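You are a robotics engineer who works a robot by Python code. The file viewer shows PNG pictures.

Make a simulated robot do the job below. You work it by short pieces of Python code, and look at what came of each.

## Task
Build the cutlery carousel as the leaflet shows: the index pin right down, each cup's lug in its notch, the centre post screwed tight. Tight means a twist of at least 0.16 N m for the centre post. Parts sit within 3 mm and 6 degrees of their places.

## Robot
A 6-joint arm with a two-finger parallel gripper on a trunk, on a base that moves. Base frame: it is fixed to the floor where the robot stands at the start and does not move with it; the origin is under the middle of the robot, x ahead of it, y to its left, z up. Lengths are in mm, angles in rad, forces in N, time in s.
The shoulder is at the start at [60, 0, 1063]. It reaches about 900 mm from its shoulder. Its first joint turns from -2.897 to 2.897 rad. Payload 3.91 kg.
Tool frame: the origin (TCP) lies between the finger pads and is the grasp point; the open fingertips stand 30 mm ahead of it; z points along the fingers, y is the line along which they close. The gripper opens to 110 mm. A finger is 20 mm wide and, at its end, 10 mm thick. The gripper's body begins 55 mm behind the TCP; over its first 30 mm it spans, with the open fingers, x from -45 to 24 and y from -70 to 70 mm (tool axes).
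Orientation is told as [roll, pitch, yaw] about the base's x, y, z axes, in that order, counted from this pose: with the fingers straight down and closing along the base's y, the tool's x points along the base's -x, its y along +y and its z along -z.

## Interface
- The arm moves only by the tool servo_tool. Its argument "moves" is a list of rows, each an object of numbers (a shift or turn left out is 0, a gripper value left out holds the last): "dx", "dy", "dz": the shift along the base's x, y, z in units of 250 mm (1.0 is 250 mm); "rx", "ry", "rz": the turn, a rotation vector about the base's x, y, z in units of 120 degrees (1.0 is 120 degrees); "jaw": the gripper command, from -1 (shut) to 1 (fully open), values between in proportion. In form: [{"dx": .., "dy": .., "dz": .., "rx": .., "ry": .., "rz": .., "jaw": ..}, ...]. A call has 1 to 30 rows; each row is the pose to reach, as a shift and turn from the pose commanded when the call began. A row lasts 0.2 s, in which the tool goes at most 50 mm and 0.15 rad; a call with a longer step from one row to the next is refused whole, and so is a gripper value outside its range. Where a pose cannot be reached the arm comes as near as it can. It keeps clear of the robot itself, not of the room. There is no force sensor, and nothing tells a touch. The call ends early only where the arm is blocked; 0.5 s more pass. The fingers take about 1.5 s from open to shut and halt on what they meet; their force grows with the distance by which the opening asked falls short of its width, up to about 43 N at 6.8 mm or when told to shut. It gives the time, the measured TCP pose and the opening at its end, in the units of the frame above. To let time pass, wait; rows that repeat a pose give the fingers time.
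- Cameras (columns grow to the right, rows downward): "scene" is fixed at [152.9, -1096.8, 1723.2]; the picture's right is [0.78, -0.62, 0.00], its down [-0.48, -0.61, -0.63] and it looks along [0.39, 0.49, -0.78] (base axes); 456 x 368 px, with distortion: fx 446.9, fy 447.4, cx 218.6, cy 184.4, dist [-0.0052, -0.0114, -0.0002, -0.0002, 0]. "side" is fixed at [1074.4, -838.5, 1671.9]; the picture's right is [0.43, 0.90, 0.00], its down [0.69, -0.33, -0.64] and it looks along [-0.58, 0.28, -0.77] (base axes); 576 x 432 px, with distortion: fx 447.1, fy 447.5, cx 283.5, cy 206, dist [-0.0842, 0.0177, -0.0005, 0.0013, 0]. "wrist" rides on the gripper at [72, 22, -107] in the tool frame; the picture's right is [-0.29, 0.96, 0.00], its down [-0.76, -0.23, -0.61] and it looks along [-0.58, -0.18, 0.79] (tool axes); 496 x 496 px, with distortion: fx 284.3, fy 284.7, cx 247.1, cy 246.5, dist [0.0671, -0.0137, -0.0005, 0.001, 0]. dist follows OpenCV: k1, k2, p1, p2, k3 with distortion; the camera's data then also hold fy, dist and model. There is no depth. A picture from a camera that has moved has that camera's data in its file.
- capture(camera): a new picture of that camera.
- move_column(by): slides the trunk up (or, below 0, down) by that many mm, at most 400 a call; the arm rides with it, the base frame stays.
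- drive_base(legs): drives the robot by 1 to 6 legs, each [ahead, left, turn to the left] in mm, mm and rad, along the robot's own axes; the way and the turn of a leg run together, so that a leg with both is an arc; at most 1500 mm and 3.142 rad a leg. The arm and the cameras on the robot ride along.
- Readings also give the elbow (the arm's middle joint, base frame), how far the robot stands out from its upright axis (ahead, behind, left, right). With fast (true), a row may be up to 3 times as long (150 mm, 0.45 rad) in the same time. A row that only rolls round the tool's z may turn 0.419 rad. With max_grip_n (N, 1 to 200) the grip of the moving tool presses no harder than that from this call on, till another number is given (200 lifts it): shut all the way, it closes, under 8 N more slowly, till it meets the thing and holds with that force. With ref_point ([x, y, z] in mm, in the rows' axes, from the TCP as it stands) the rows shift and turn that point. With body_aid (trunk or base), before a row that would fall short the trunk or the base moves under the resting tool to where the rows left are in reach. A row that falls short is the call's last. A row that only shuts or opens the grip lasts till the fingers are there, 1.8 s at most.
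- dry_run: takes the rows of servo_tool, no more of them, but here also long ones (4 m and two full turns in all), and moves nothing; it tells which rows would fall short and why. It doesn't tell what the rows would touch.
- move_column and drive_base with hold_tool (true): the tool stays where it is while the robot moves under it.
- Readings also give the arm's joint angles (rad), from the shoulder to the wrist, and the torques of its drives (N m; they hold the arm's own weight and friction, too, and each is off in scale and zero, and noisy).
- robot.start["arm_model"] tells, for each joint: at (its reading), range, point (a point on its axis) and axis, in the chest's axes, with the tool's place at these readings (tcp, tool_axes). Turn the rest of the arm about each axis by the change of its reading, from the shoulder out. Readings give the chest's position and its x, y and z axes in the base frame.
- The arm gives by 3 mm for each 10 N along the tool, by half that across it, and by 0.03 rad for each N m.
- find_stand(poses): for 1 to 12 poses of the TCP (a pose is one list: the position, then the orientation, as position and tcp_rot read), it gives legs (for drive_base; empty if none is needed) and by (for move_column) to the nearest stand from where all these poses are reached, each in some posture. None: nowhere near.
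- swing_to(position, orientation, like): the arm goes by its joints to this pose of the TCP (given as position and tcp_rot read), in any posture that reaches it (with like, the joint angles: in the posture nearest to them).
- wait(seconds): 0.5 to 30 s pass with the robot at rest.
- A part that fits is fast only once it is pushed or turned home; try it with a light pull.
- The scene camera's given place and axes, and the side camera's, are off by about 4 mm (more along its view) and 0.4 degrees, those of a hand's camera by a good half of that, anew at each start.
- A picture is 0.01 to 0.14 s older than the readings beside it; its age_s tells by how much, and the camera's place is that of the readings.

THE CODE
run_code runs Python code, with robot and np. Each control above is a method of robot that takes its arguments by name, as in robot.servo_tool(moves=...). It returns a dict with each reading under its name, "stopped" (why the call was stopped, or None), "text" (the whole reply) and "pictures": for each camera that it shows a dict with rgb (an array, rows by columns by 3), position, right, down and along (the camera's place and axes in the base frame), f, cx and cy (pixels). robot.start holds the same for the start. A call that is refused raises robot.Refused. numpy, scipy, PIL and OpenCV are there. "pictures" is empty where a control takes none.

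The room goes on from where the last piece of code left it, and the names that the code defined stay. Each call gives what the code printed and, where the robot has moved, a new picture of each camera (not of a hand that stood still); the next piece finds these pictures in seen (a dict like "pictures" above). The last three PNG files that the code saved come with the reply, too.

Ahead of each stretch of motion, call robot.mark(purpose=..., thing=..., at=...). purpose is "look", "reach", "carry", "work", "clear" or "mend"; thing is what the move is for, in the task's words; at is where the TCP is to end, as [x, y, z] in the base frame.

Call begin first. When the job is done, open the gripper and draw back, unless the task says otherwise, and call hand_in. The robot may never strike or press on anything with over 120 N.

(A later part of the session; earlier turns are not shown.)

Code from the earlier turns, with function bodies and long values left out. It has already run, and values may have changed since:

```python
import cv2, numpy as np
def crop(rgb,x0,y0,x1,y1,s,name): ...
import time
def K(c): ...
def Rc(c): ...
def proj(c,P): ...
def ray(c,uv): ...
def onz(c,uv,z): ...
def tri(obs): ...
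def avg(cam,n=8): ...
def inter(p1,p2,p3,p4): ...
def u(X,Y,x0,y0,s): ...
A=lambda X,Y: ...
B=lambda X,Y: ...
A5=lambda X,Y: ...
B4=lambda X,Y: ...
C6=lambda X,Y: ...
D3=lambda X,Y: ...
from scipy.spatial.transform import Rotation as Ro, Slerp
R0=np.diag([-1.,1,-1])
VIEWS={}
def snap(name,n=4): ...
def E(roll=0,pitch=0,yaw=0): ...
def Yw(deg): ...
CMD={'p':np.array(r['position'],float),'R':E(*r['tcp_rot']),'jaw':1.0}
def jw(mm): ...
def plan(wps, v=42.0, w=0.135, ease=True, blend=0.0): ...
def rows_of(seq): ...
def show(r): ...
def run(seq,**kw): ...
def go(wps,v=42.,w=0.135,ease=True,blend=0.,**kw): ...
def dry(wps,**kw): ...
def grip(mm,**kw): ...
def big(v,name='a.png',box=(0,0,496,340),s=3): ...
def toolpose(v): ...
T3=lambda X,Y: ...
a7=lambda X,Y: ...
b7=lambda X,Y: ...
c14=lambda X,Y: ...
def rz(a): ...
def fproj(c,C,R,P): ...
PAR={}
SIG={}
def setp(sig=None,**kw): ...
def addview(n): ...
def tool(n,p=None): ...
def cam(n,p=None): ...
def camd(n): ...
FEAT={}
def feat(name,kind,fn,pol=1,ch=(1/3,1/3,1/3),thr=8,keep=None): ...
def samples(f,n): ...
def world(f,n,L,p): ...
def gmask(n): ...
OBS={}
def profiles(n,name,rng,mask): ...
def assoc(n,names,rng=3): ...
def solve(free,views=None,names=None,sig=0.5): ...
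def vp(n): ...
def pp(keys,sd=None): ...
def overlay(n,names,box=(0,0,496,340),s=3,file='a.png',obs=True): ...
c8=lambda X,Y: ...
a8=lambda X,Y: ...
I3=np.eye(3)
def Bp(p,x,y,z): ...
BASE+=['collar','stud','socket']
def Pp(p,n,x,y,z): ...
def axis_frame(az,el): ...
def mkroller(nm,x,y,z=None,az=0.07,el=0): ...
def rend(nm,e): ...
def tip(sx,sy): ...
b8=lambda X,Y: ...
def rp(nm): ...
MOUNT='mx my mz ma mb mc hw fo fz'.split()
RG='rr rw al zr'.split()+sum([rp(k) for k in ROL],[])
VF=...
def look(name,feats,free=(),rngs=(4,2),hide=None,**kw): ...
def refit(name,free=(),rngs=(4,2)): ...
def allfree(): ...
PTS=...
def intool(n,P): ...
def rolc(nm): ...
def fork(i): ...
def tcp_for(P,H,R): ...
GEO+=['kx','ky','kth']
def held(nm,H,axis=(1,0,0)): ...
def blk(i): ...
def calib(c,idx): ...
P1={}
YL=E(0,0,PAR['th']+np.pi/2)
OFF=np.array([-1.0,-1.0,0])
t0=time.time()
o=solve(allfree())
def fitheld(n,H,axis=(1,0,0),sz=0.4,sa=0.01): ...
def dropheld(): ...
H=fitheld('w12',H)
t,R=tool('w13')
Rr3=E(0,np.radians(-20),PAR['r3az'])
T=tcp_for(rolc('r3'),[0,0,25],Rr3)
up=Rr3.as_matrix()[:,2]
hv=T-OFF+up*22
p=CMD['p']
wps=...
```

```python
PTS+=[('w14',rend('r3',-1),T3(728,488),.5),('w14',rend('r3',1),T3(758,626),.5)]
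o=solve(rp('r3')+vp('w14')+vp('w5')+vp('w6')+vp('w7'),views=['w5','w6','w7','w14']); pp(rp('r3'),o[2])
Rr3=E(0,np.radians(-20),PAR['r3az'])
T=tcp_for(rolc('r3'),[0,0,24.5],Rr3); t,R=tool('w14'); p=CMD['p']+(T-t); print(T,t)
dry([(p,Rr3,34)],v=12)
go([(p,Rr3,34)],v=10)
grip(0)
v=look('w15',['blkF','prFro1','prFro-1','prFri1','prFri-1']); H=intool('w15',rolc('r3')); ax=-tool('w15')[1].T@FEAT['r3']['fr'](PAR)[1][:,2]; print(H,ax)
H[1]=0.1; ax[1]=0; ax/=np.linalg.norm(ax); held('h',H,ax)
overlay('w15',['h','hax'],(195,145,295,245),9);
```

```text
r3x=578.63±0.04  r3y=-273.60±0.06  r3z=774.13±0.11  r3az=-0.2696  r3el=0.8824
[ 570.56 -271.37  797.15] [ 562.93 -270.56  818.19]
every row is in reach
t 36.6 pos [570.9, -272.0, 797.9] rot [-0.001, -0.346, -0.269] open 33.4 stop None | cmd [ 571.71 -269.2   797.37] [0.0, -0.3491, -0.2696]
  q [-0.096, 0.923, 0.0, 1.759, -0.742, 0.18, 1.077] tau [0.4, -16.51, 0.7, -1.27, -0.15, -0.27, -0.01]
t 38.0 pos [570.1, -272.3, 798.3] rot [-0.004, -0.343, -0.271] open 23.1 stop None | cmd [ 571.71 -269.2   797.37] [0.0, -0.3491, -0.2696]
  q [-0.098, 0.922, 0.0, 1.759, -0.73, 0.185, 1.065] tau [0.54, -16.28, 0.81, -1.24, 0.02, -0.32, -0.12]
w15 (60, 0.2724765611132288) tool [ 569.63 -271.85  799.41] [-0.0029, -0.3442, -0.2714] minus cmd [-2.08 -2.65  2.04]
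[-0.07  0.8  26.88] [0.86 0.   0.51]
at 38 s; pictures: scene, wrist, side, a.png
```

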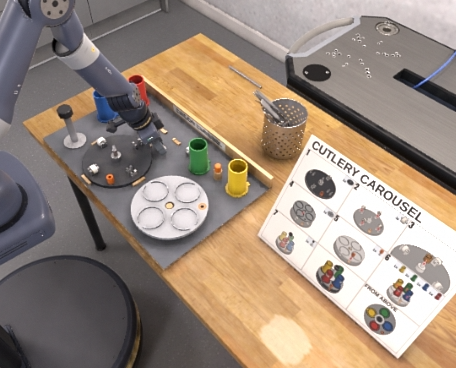

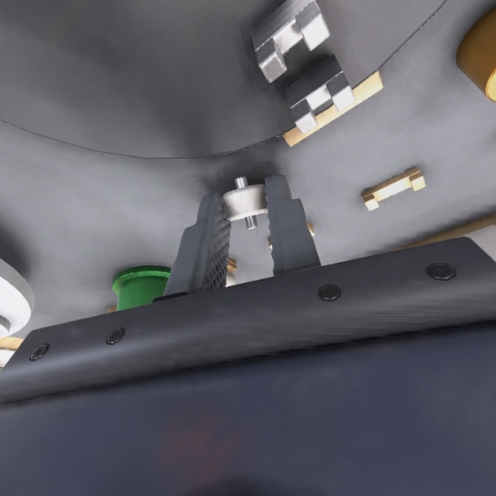

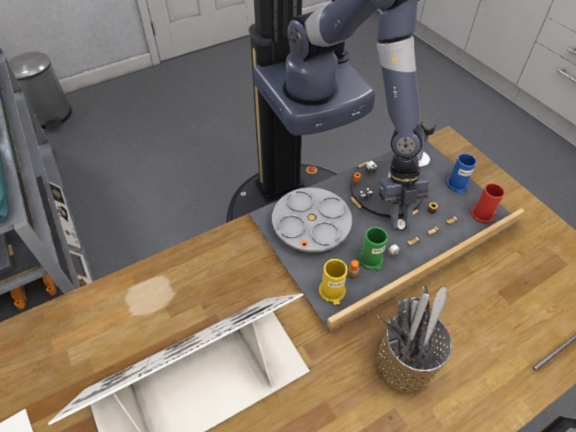

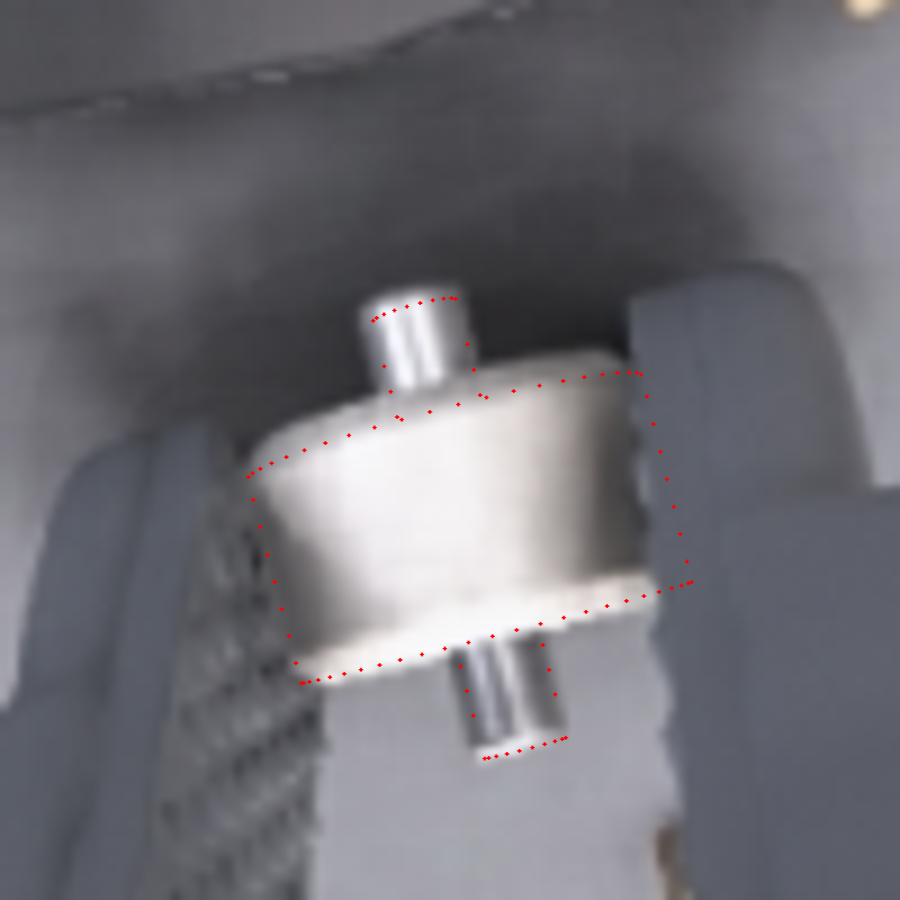

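```python
def fork(i): return Bp(PAR,75*np.cos(i*np.pi/2),75*np.sin(i*np.pi/2),787.6)
H=np.array([0.4,0.0,26.5]); el=np.arcsin(ax[2]); print(np.degrees(el))
RF=E(0,el,PAR['th']); print(RF.as_matrix()@R0@ax)
OFF=np.array([-1.3,-1.5,0.3])
T=tcp_for(fork(0),H,RF); hv=T-OFF+[0,0,21]
robot.mark(purpose='carry',thing='roller to the far fork',at=T.round().tolist())
p=CMD['p']; Rm=E(0,0.1,-0.1)
wps=[(p+[0,0,28],Rr3,None,18),(tcp_for([555,-250,822],H,Rm),Rm),(hv+[0,0,14],RF),(hv,RF,None,12)]
dry(wps); go(wps,blend=0.7)
v=look('w16',[]); held('h',H,ax); overlay('w16',BASE+['h','hax','bushtop']);
```

```text
30.832495783191135
[-1.   -0.07 -0.  ]
every row is in reach
t 40.7 pos [543.9, -222.7, 832.1] rot [0.0, 0.541, 0.075] open 23.1 stop None | cmd [ 543.63 -221.56  830.85] [0.0, 0.5381, 0.0738]
  q [-0.141, 1.101, 0.0, 1.197, 0.031, 1.382, 0.045] tau [0.02, -19.88, 0.41, -2.17, -0.01, 0.61, -0.13]
at 41 s; pictures: scene, wrist, side, a.png
```

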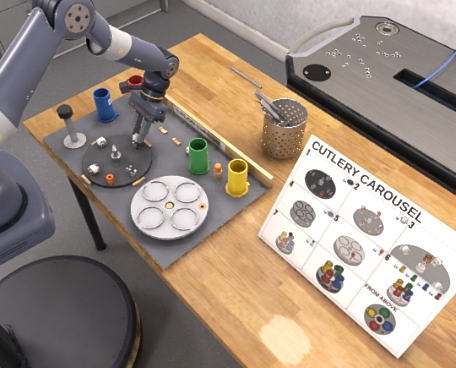

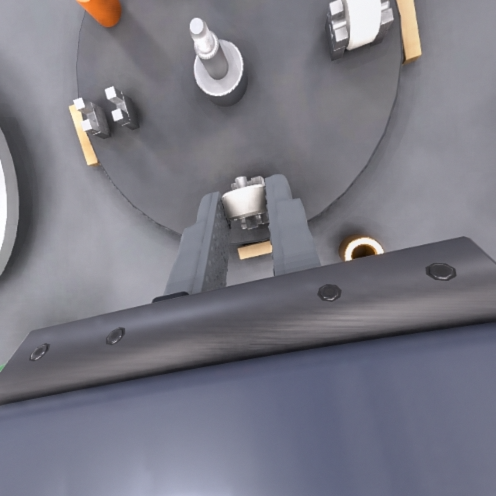

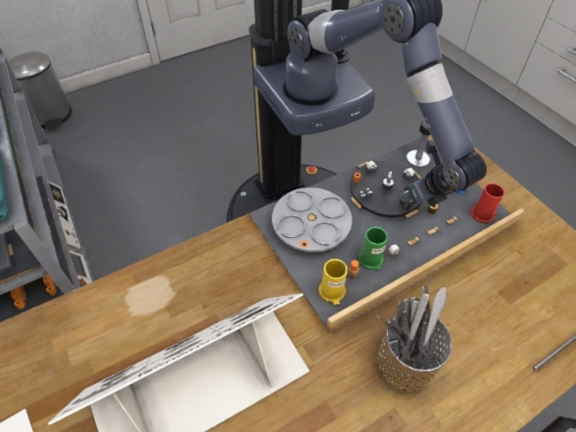

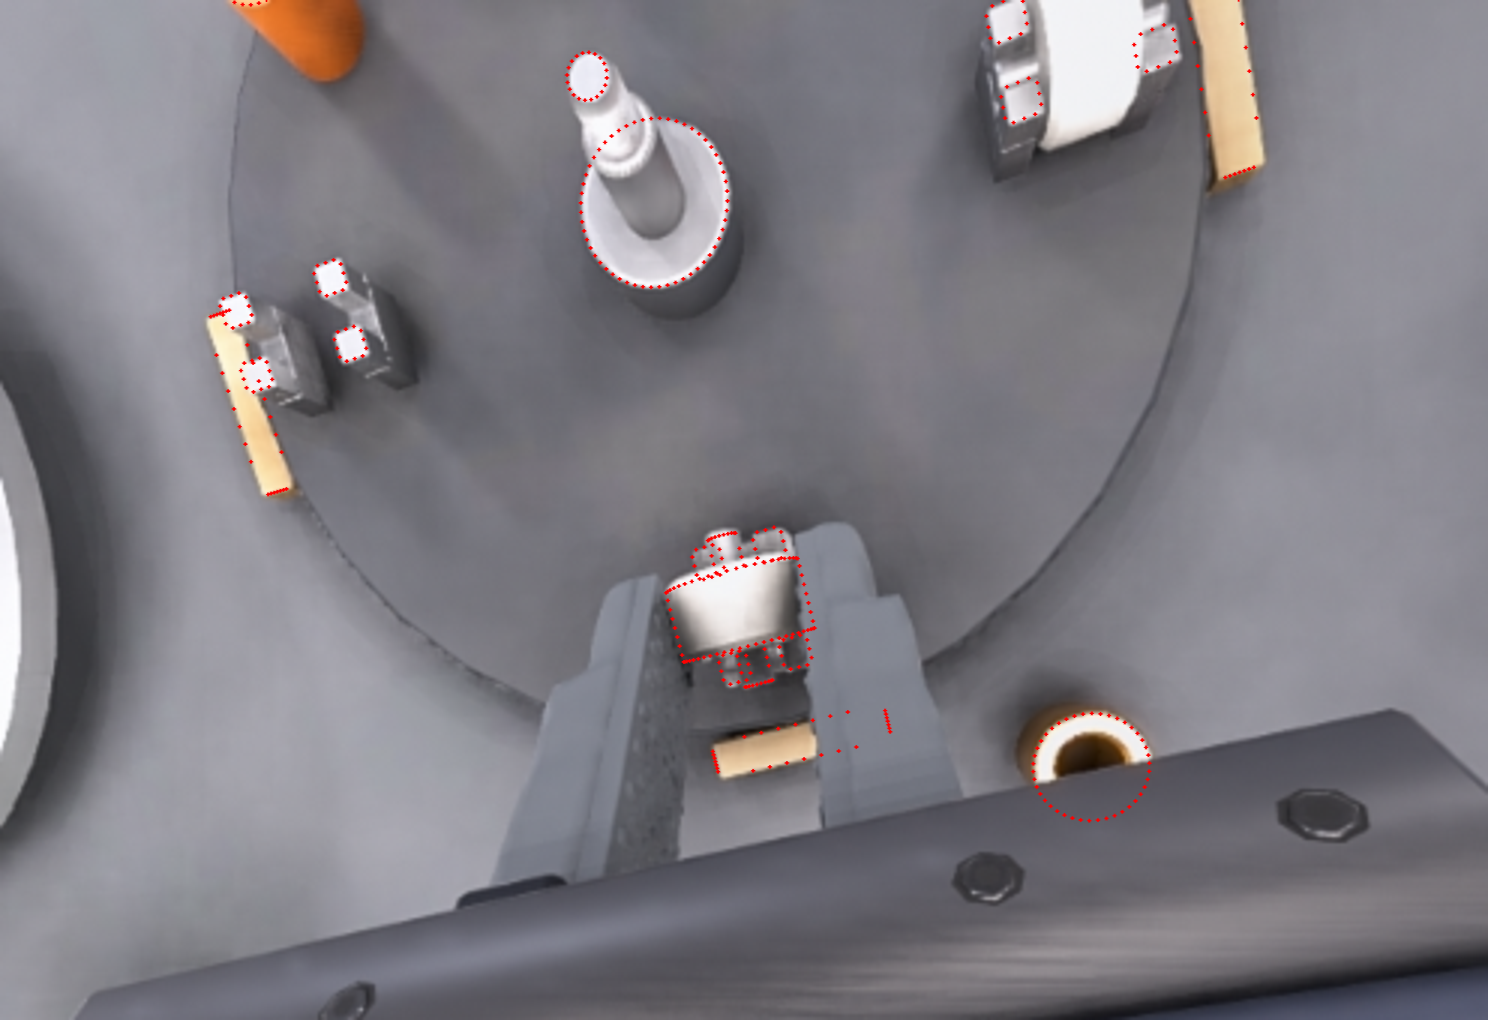

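```python
VF['w16']=['collar','stud','prRri1','prRri-1','prRro1','prRro-1','prLri1','prLri-1','blkL','blkR','blkF','bushtop']
refit('w16',rngs=(3,2)); t,R=tool('w16'); print('roller',t+R@H,'fork',fork(0),R@ax)
PAR['rw']=7
overlay('w16',['h','hax','prFri1','prFri-1','prFro1','prFro-1'],(205,160,285,245),12); PAR['rw']=6.1
crop(VIEWS['w16']['rgb'],205,160,285,245,12,'b.png')
```

```text
w16 (198, 0.16568753017111343) tool [ 543.13 -223.19  831.82] [0.0007, 0.5397, 0.0759] minus cmd [-0.51 -1.63  0.97]
roller [ 529.21 -224.23  809.29] fork [ 528.45 -224.09  787.6 ] [-1.   -0.08  0.  ]
at 41 s; pictures: a.png, b.png
```

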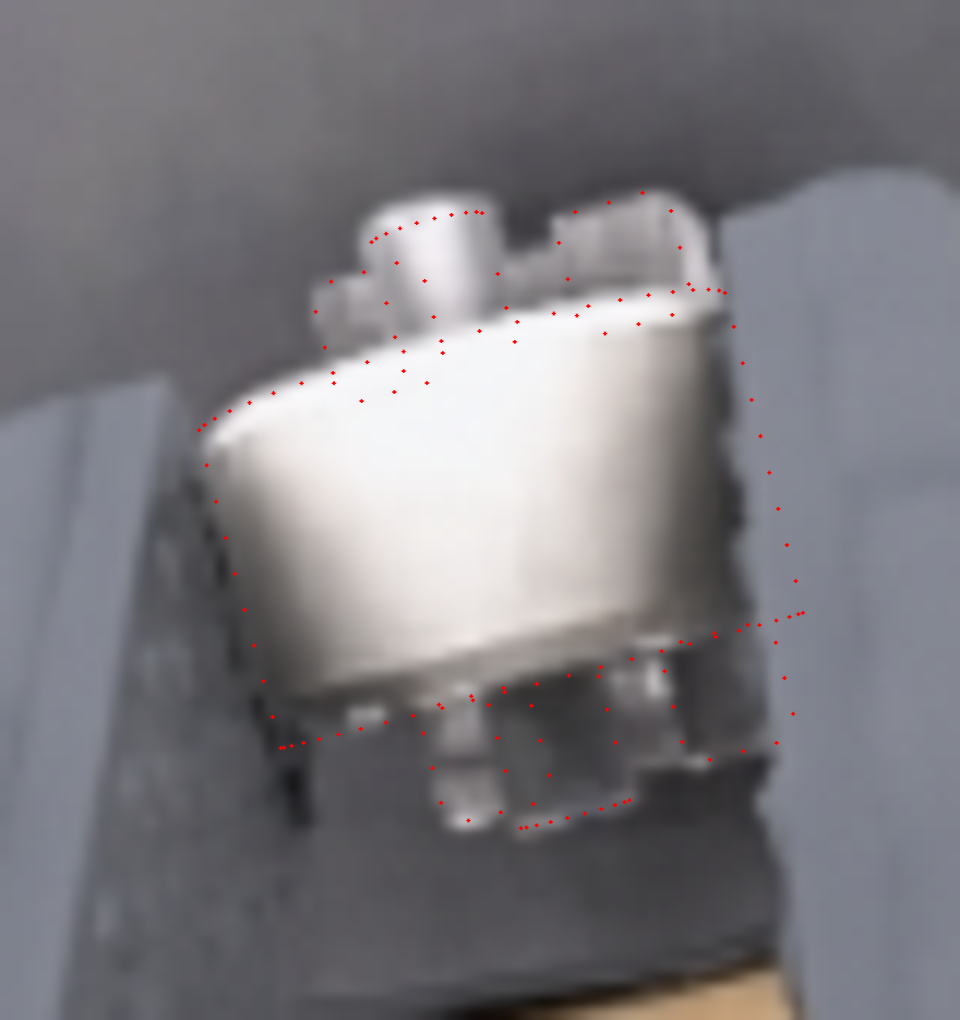

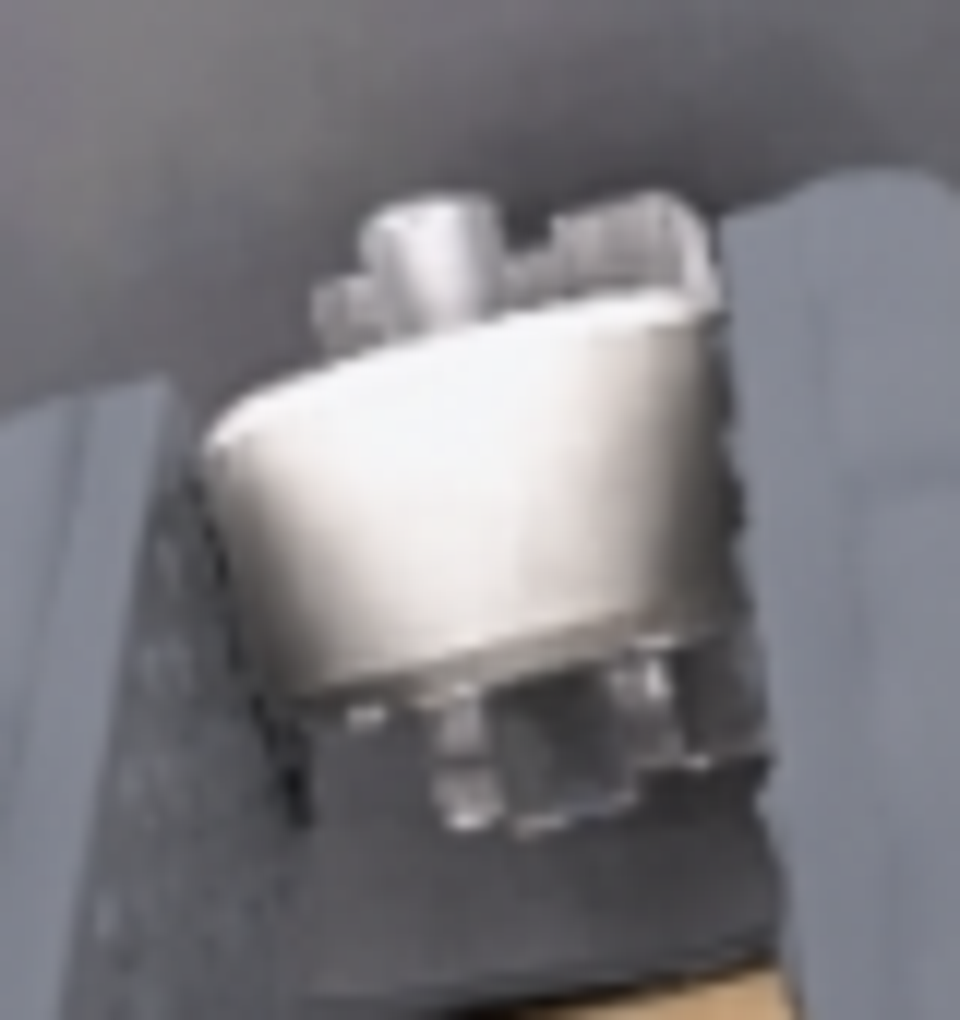

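```python
p=CMD['p']+[-0.6,0.2,0]
go([(p+[0,0,-3],RF,None,4),(p+[0,0,-22],RF,None,7)])
v=look('w17',['collar','prRri1','prRri-1','prRro1','prRro-1','prLri1','blkL','blkR','blkF']); t,R=tool('w17'); print('roller',t+R@H,'fork',fork(0))
overlay('w17',['h','hax','prFri1','prFri-1','prFro1','prFro-1'],(205,160,285,245),12); 
```

```text
t 41.9 pos [542.2, -223.3, 809.7] rot [0.001, 0.543, 0.076] open 23.1 stop None | cmd [ 543.03 -221.36  808.85] [0.0, 0.5381, 0.0738]
  q [-0.141, 1.148, 0.0, 1.185, 0.033, 1.349, 0.045] tau [0.41, -18.49, 0.6, -1.93, 0.05, 0.36, -0.05]
w17 (131, 0.20058175304644832) tool [ 542.67 -223.3   809.57] [-0.0001, 0.542, 0.0748] minus cmd [-0.36 -1.94  0.72]
roller [ 528.7  -224.35  787.08] fork [ 528.45 -224.09  787.6 ]
at 42 s; pictures: scene, wrist, side, a.png
```

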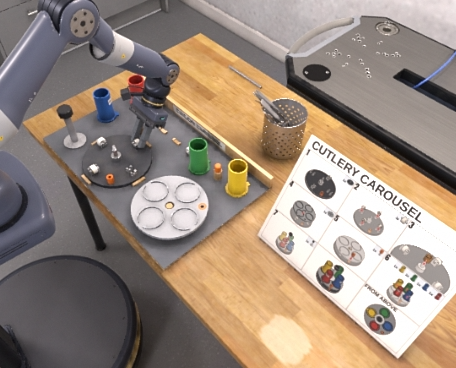

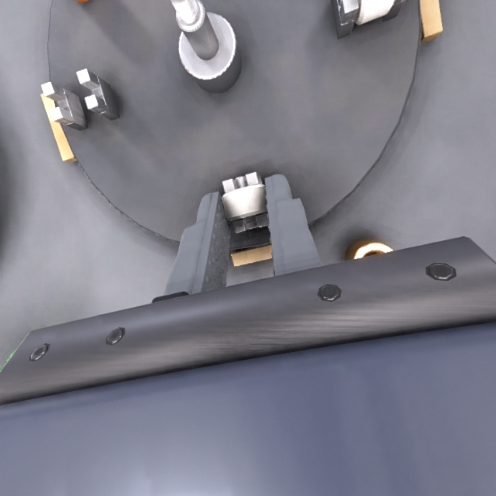

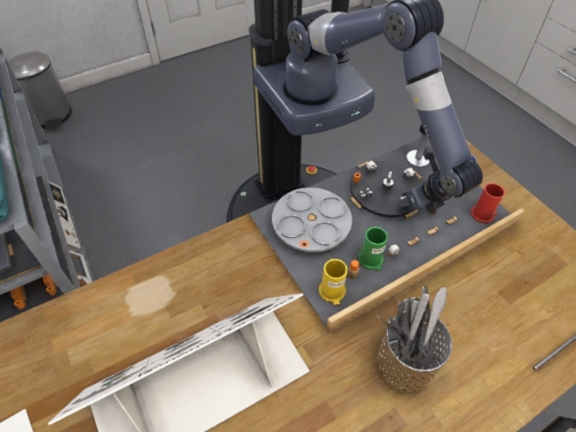

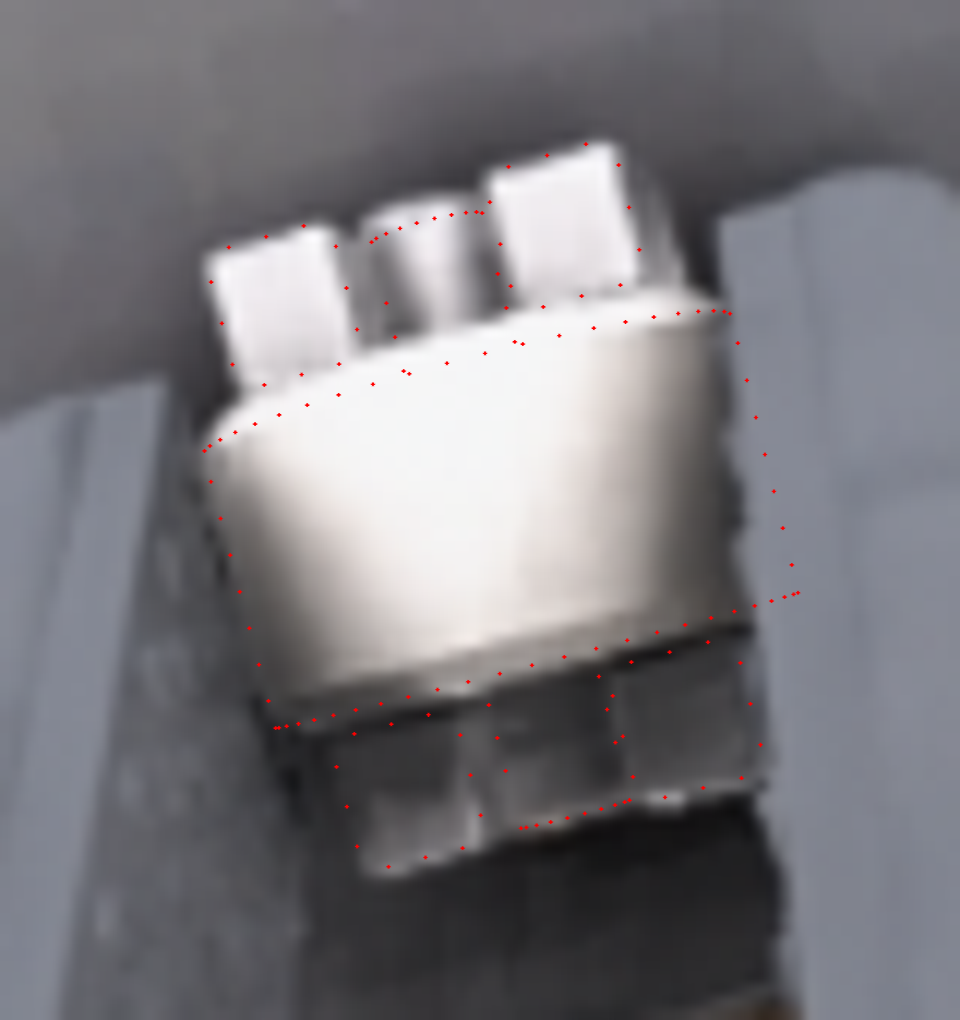

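```python
def ontool(n,uvs,axis,val):
    c=camd(n); t,R=tool(n); d=ray(c,uvs)@R; o=R.T@(c['position']-t)
    return o+d*((val-o[axis])/d[:,axis])[:,None]
print(ontool('w16',[T3(796,534),T3(850,527),T3(876,597),T3(901,596),T3(931,690),T3(961,793)],0,9.7))
print(ontool('w16',[T3(657,575),T3(608,590),T3(588,672),T3(555,686),T3(495,875)],0,9.7))
print('body corners',ontool('w16',[T3(1395,708),T3(92,993)],2,-55))
# cups
setp(5,rF=31,zF=765,rC=25,zC=860,rCi=22.5)
CH={'g':((-.8,1,-.2),1),'r':((1,-.7,-.3),1),'b':((-.8,-.2,1),1),'y':((.5,.5,-1),1)}
def mkcup(c,x,y):
    setp(5,**{c+'x':x,c+'y':y})
    ch=CH[c][0]
    feat(c+'fl','cyl',lambda p,n:(np.array([p[c+'x'],p[c+'y'],p['zF']-2]),I3,np.array([p['rF'],p['rF'],2])),1,ch=ch,thr=10)
    feat(c+'body','cyl',lambda p,n:(np.array([p[c+'x'],p[c+'y'],(p['zC']+p['zF'])/2]),I3,np.array([p['rC'],p['rC'],(p['zC']-p['zF'])/2])),1,ch=ch,thr=10,keep=lambda L:L[:,2]>-.6)
for c,k in (('g','green'),('r','red'),('b','blue'),('y','yellow')): mkcup(c,*P1[k][:2])
VF['w5']+=['gfl','gbody']; VF['w4']+=['gfl']; VF['w10']+=['rfl','rbody']; VF['w14']+=['gfl','gbody']; VF['w12']+=['rfl']
CUP='rF zF rC zC gx gy rx ry'.split()
for rng in (6,3,2):
    for n in ('w4','w5','w10','w12','w14'): assoc(n,[f for f in VF[n] if f[1:] in ('fl','body')],rng)
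    o=solve(CUP,names=['gfl','gbody','rfl','rbody']); pp(CUP,o[2])
overlay('w5',['gfl','gbody'],(0,140,200,340),5,'a.png'); overlay('w10',['rfl','rbody'],(300,90,496,280),5,'b.png');
```

```text
[[  9.7   12.66  30.29]
 [  9.7   21.66  27.07]
 [  9.7   23.     2.29]
 [  9.7   26.33   0.73]
 [  9.7   26.52 -22.58]
 [  9.7   26.37 -40.91]]
[[  9.7  -12.37  29.67]
 [  9.7  -21.49  29.16]
 [  9.7  -21.12   2.64]
 [  9.7  -26.23   1.05]
 [  9.7  -26.16 -37.68]]
body corners [[ 22.11  55.54 -55.  ]
 [ 21.84 -56.64 -55.  ]]
rF=30.79±0.04  zF=767.38±0.15  rC=24.94±0.04  zC=856.71±0.19  gx=627.12±0.09  gy=-394.09±0.13  rx=640.15±0.11  ry=-50.38±0.11
rF=30.89±0.04  zF=767.52±0.16  rC=24.93±0.04  zC=856.72±0.16  gx=627.13±0.09  gy=-394.09±0.13  rx=640.15±0.11  ry=-50.39±0.11
rF=30.89±0.04  zF=767.52±0.16  rC=24.93±0.04  zC=856.74±0.16  gx=627.13±0.09  gy=-394.09±0.13  rx=640.15±0.11  ry=-50.39±0.11
at 42 s; pictures: a.png, b.png
```

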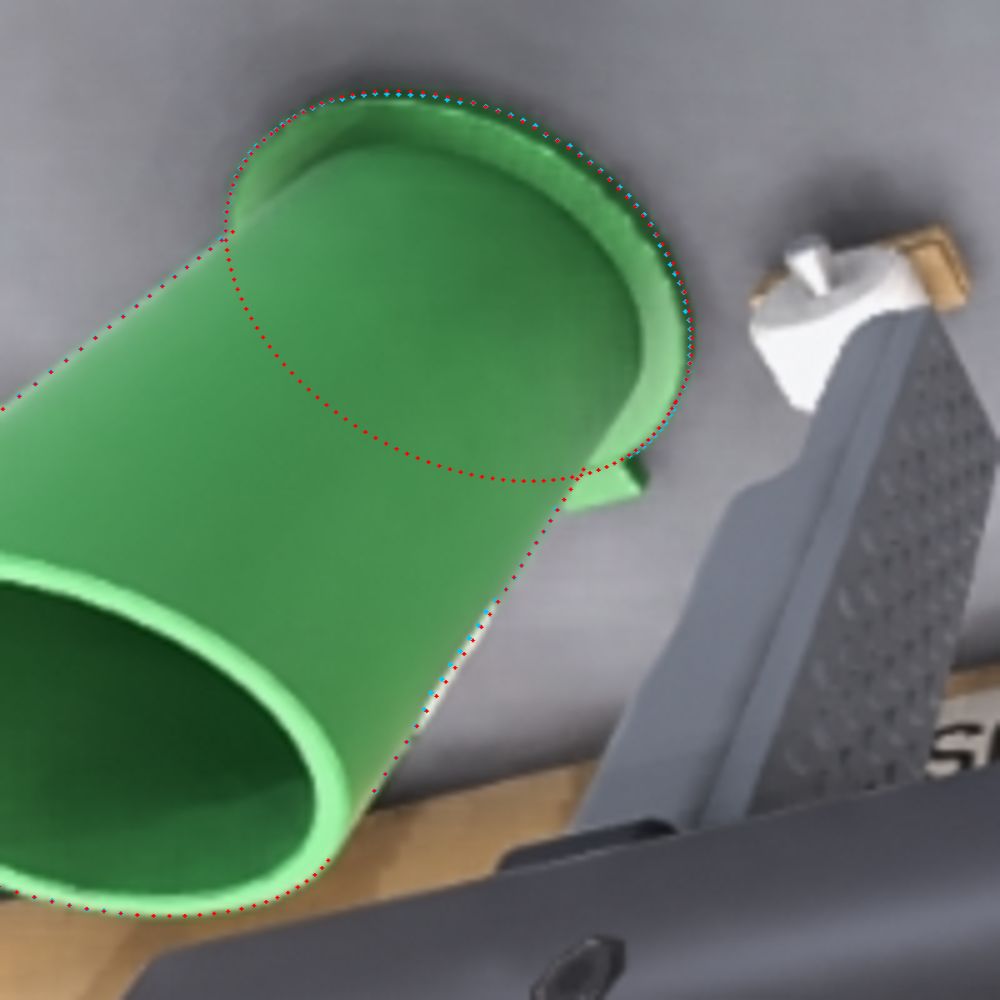

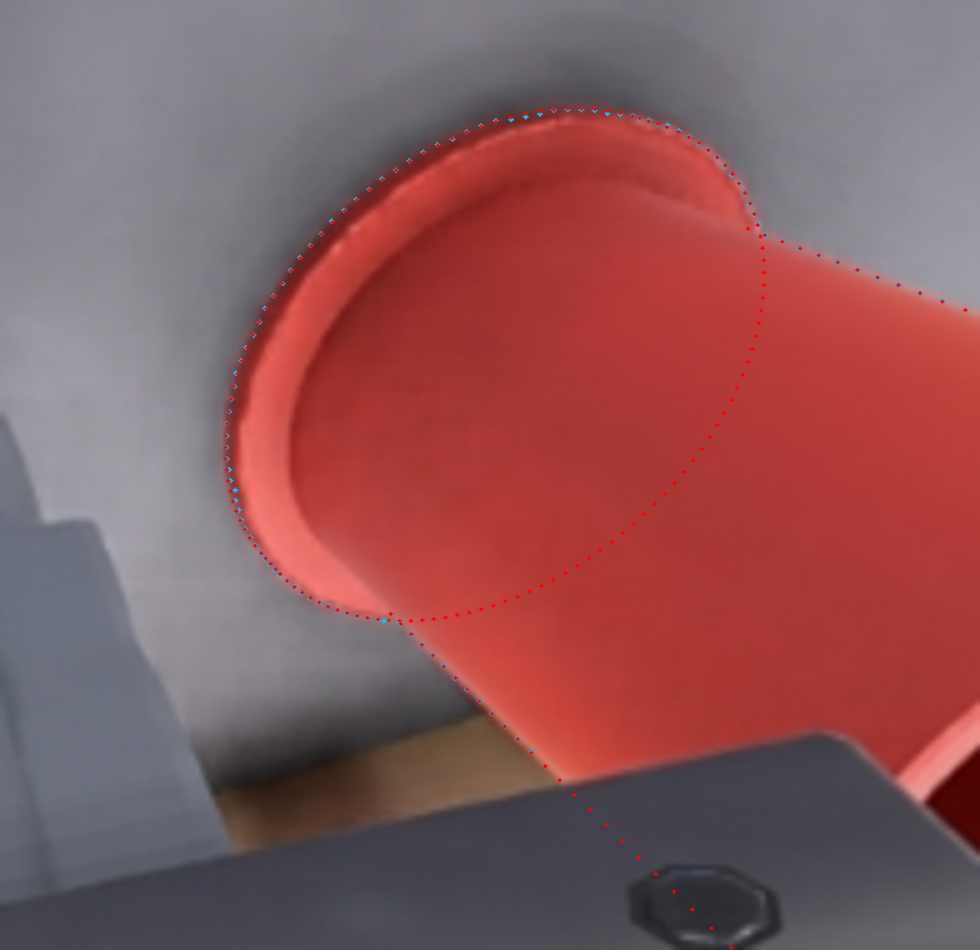

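```python
robot.mark(purpose='clear',thing='roller in the far fork',at=[560,-222,845])
grip(36)
Rr4=E(0,0,0.05)*E(np.radians(-10),0,0)
T=tcp_for(rolc('r4'),[0,0,25.0],Rr4); up=Rr4.as_matrix()[:,2]; print(T,up)
robot.mark(purpose='reach',thing='fourth roller',at=T.round().tolist())
hv=T-OFF+up*19
p=CMD['p']; u0=RF.as_matrix()[:,2]
wps=[(p+u0*12+[0,0,20],RF,None,22),([605,-270,858],E(-0.12,0.12,0.06),36),(hv+up*24,Rr4,None,30),(hv,Rr4,35,15)]
dry(wps); go(wps,blend=0.7)
v=look('w18',['gfl','gbody','r4','plate']); overlay('w18',VF['w18']); print(T+up*19)
```

```text
t 42.4 pos [543.2, -223.6, 808.5] rot [-0.001, 0.544, 0.076] open 35.5 stop None | cmd [ 543.03 -221.36  808.85] [0.0, 0.5381, 0.0738]
  q [-0.141, 1.15, 0.0, 1.182, 0.031, 1.351, 0.045] tau [0.03, -20.2, 0.36, -1.71, 0.07, 0.6, -0.13]
[ 636.88 -331.81  802.97] [-0.01  0.17  0.98]
every row is in reach
t 45.0 pos [637.1, -328.2, 822.0] rot [-0.175, 0.002, 0.053] open 35.5 stop None | cmd [ 638.02 -327.01  821.38] [-0.1745, 0.0, 0.05]
  q [0.003, 1.035, 0.0, 1.281, -0.234, 0.827, 0.098] tau [-0.29, -19.76, 0.56, -2.5, -0.2, 0.11, -0.08]
w18 (174, 0.20724559634783168) tool [ 637.41 -329.5   821.64] [-0.1727, 0.0001, 0.0523] minus cmd [-0.6  -2.48  0.27]
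[ 636.72 -328.51  821.68]
at 45 s; pictures: scene, wrist, side, a.png
```

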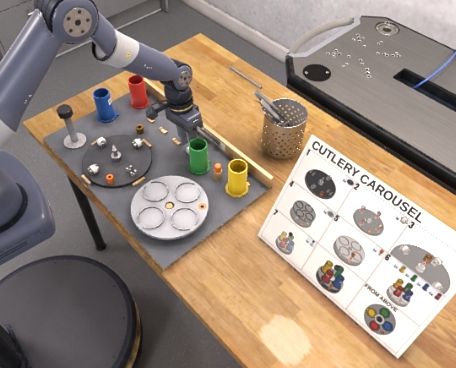

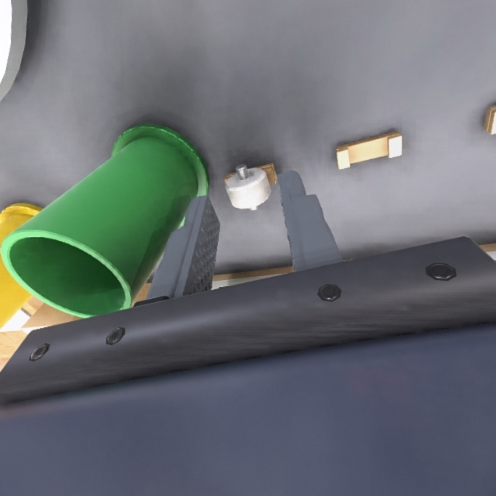

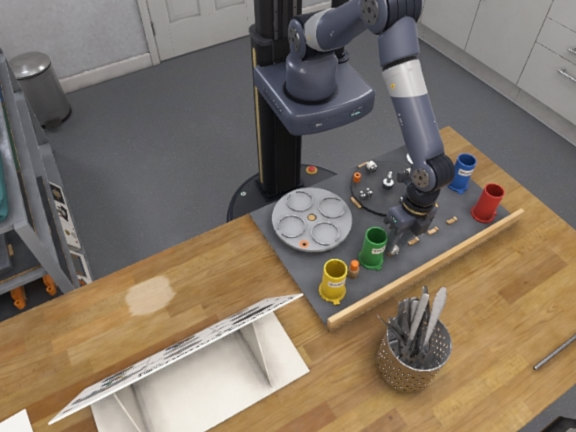

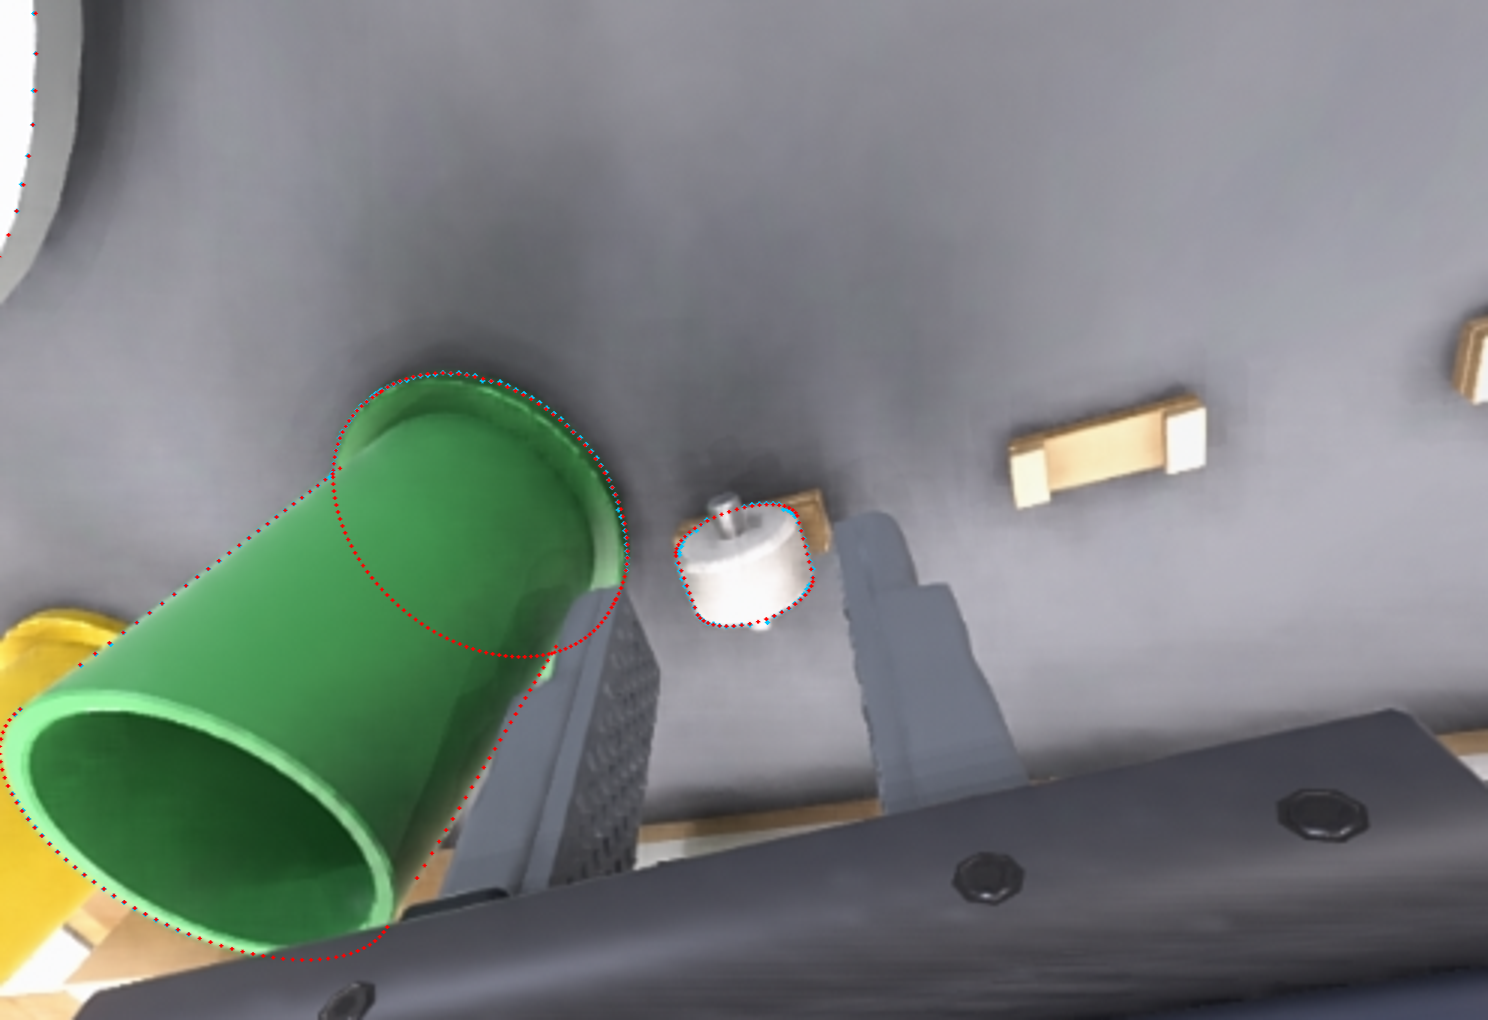

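```python
t,R=tool('w18'); p=CMD['p']+(T-t)
go([(p,Rr4,31)],v=10)
grip(0)
v=look('w19',['gfl','gbody','plate']); H=intool('w19',rolc('r4')); print(H); H[1]=0.1
YR=E(0,0,PAR['th']-np.pi/2)
T=tcp_for(fork(3),H,YR); OFF=np.array([-1.5,-2.0,0.3]); hv=T-OFF+[0,0,21]
robot.mark(purpose='carry',thing='roller to the right fork',at=T.round().tolist())
p=CMD['p']
go([(p+up*35,Rr4,None,22),([605,-312,866],Yw(-8)),([480,-303,862],YR),([hv[0],hv[1],850],YR,None,25),(hv,YR,None,18)],blend=0.7)
v=look('w20',[]); held('h',H); overlay('w20',BASE+['h','hax','plate']);
```

```text
t 45.8 pos [637.0, -331.1, 802.8] rot [-0.175, 0.004, 0.053] open 31.3 stop None | cmd [ 637.48 -329.33  802.7 ] [-0.1745, 0.0, 0.05]
  q [0.009, 1.073, 0.0, 1.274, -0.243, 0.799, 0.105] tau [0.44, -19.71, 0.53, -2.44, -0.22, -0.1, -0.15]
t 46.6 pos [637.5, -331.2, 803.1] rot [-0.177, 0.003, 0.051] open 22.9 stop None | cmd [ 637.48 -329.33  802.7 ] [-0.1745, 0.0, 0.05]
  q [0.007, 1.075, 0.0, 1.272, -0.246, 0.799, 0.106] tau [-0.66, -18.65, 0.65, -1.76, -0.05, 0.3, -0.14]
w19 (72, 0.14365318149630862) tool [ 637.69 -332.42  803.23] [-0.176, 0.0022, 0.0518] minus cmd [ 0.21 -3.09  0.53]
[ 0.73  0.72 25.15]
t 51.8 pos [530.6, -116.5, 835.1] rot [0.0, 0.001, -1.496] open 23.0 stop None | cmd [ 531.83 -115.08  833.45] [0.0, 0.0, -1.497]
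  q [-0.393, 0.881, 0.0, 1.566, 0.002, 0.693, 1.883] tau [0.02, -17.23, 0.41, -2.19, 0.03, -0.02, -0.12]
at 52 s; pictures: scene, wrist, side, a.png
```

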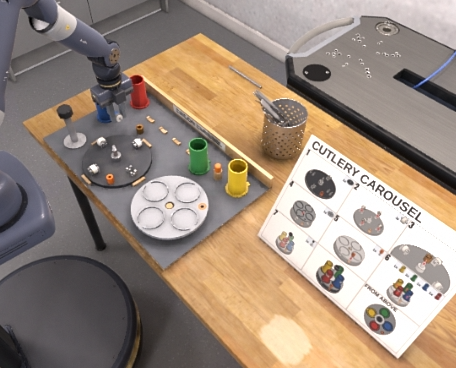

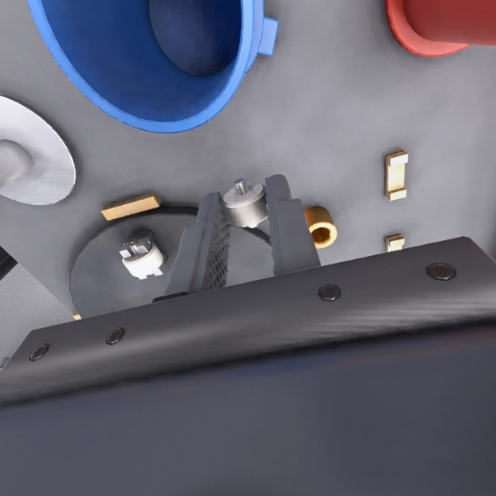

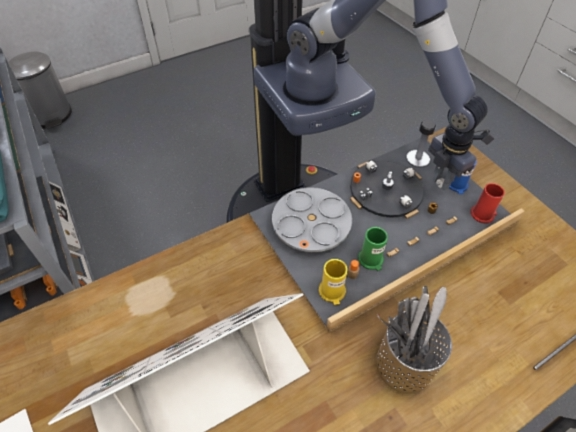

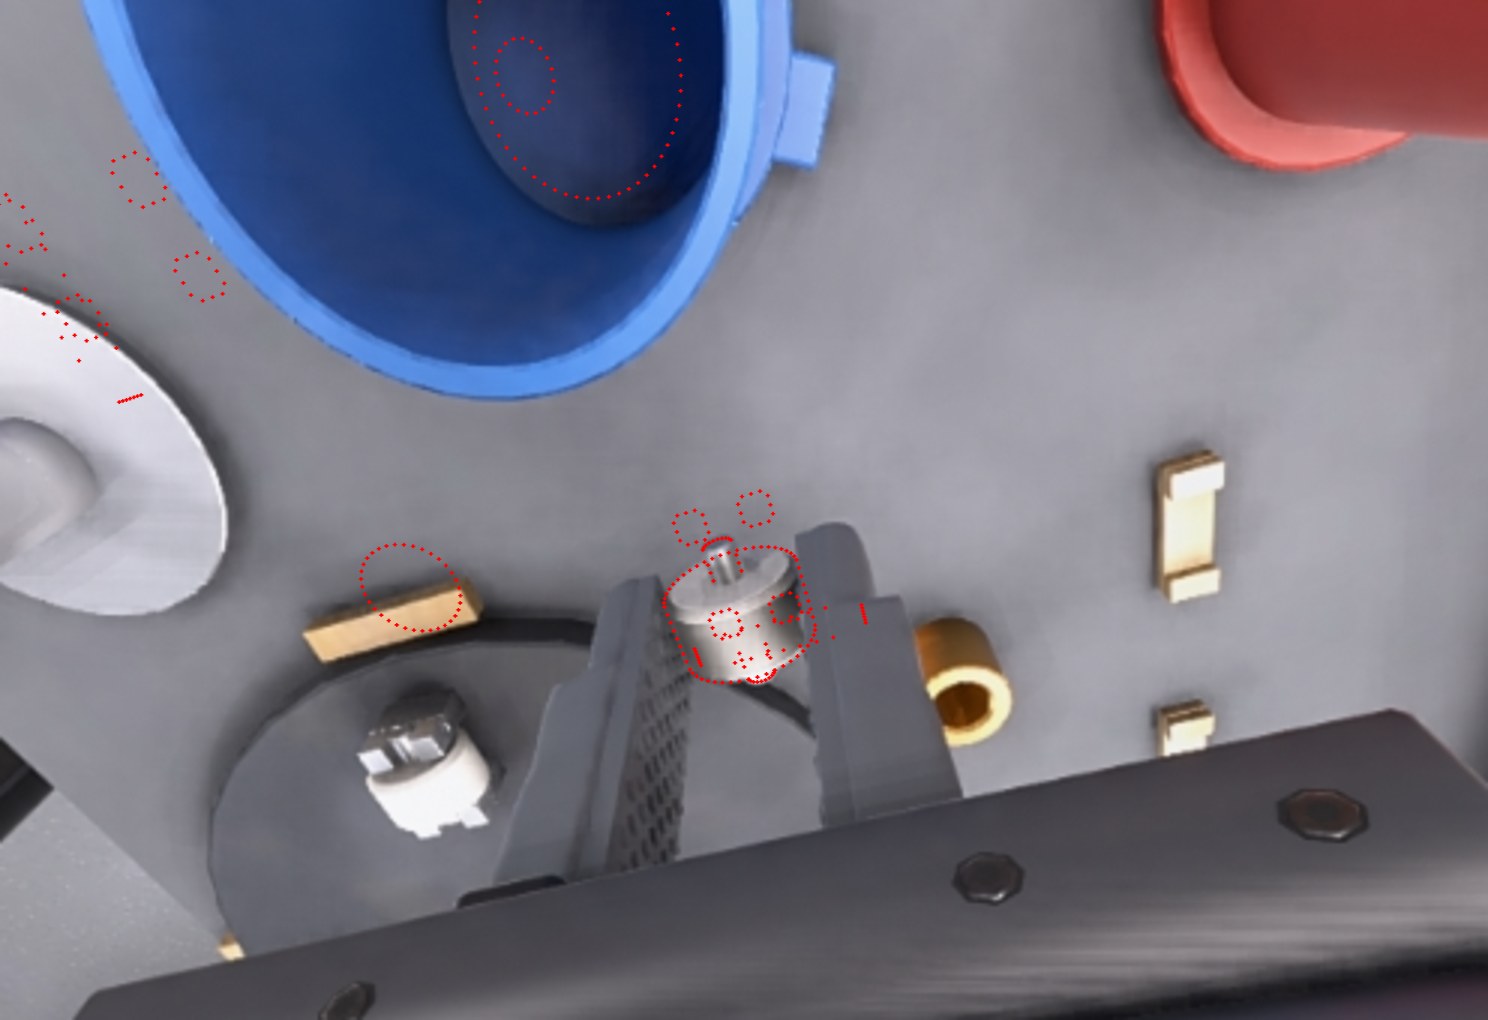

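```python
cupxy={c:(PAR[c+'x'],PAR[c+'y']) for c in 'grby'}
setp(5,bx=453.65,by=-229.62)
def mkcup(c,x,y):
    setp(5,**{'cup'+c+'x':x,'cup'+c+'y':y}); ch=CH[c][0]
    feat(c+'fl','cyl',lambda p,n:(np.array([p['cup'+c+'x'],p['cup'+c+'y'],p['zF']-2]),I3,np.array([p['rF'],p['rF'],2])),1,ch=ch,thr=10)
    feat(c+'body','cyl',lambda p,n:(np.array([p['cup'+c+'x'],p['cup'+c+'y'],(p['zC']+p['zF'])/2]),I3,np.array([p['rC'],p['rC'],(p['zC']-p['zF'])/2])),1,ch=ch,thr=10,keep=lambda L:L[:,2]>-.6)
for c in 'grby': mkcup(c,*cupxy[c])
T=tcp_for(fork(3),H,YR); hv=T-OFF+[0,0,21]; print(T)
assert np.linalg.norm(T[:2]-[459,-304])<4
robot.mark(purpose='mend',thing='roller to the right fork (after a wrong aim)',at=T.round().tolist())
go([([525,-145,872],YR,None,30),([475,-280,876],YR),([hv[0],hv[1],855],YR,None,25),(hv,YR,None,18)],blend=0.7)
v=look('w21',[]); overlay('w21',BASE+['h','hax','plate']);
```

```text
[ 459.13 -305.15  812.75]
t 54.6 pos [460.3, -306.5, 834.8] rot [0.002, 0.001, -1.498] open 23.0 stop None | cmd [ 460.63 -303.15  833.45] [0.0, 0.0, -1.497]
  q [0.047, 0.738, 0.0, 1.93, 0.003, 0.473, 1.442] tau [-0.02, -13.42, 0.56, -1.23, -0.04, 0.1, -0.07]
at 55 s; pictures: scene, wrist, side, a.png
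```

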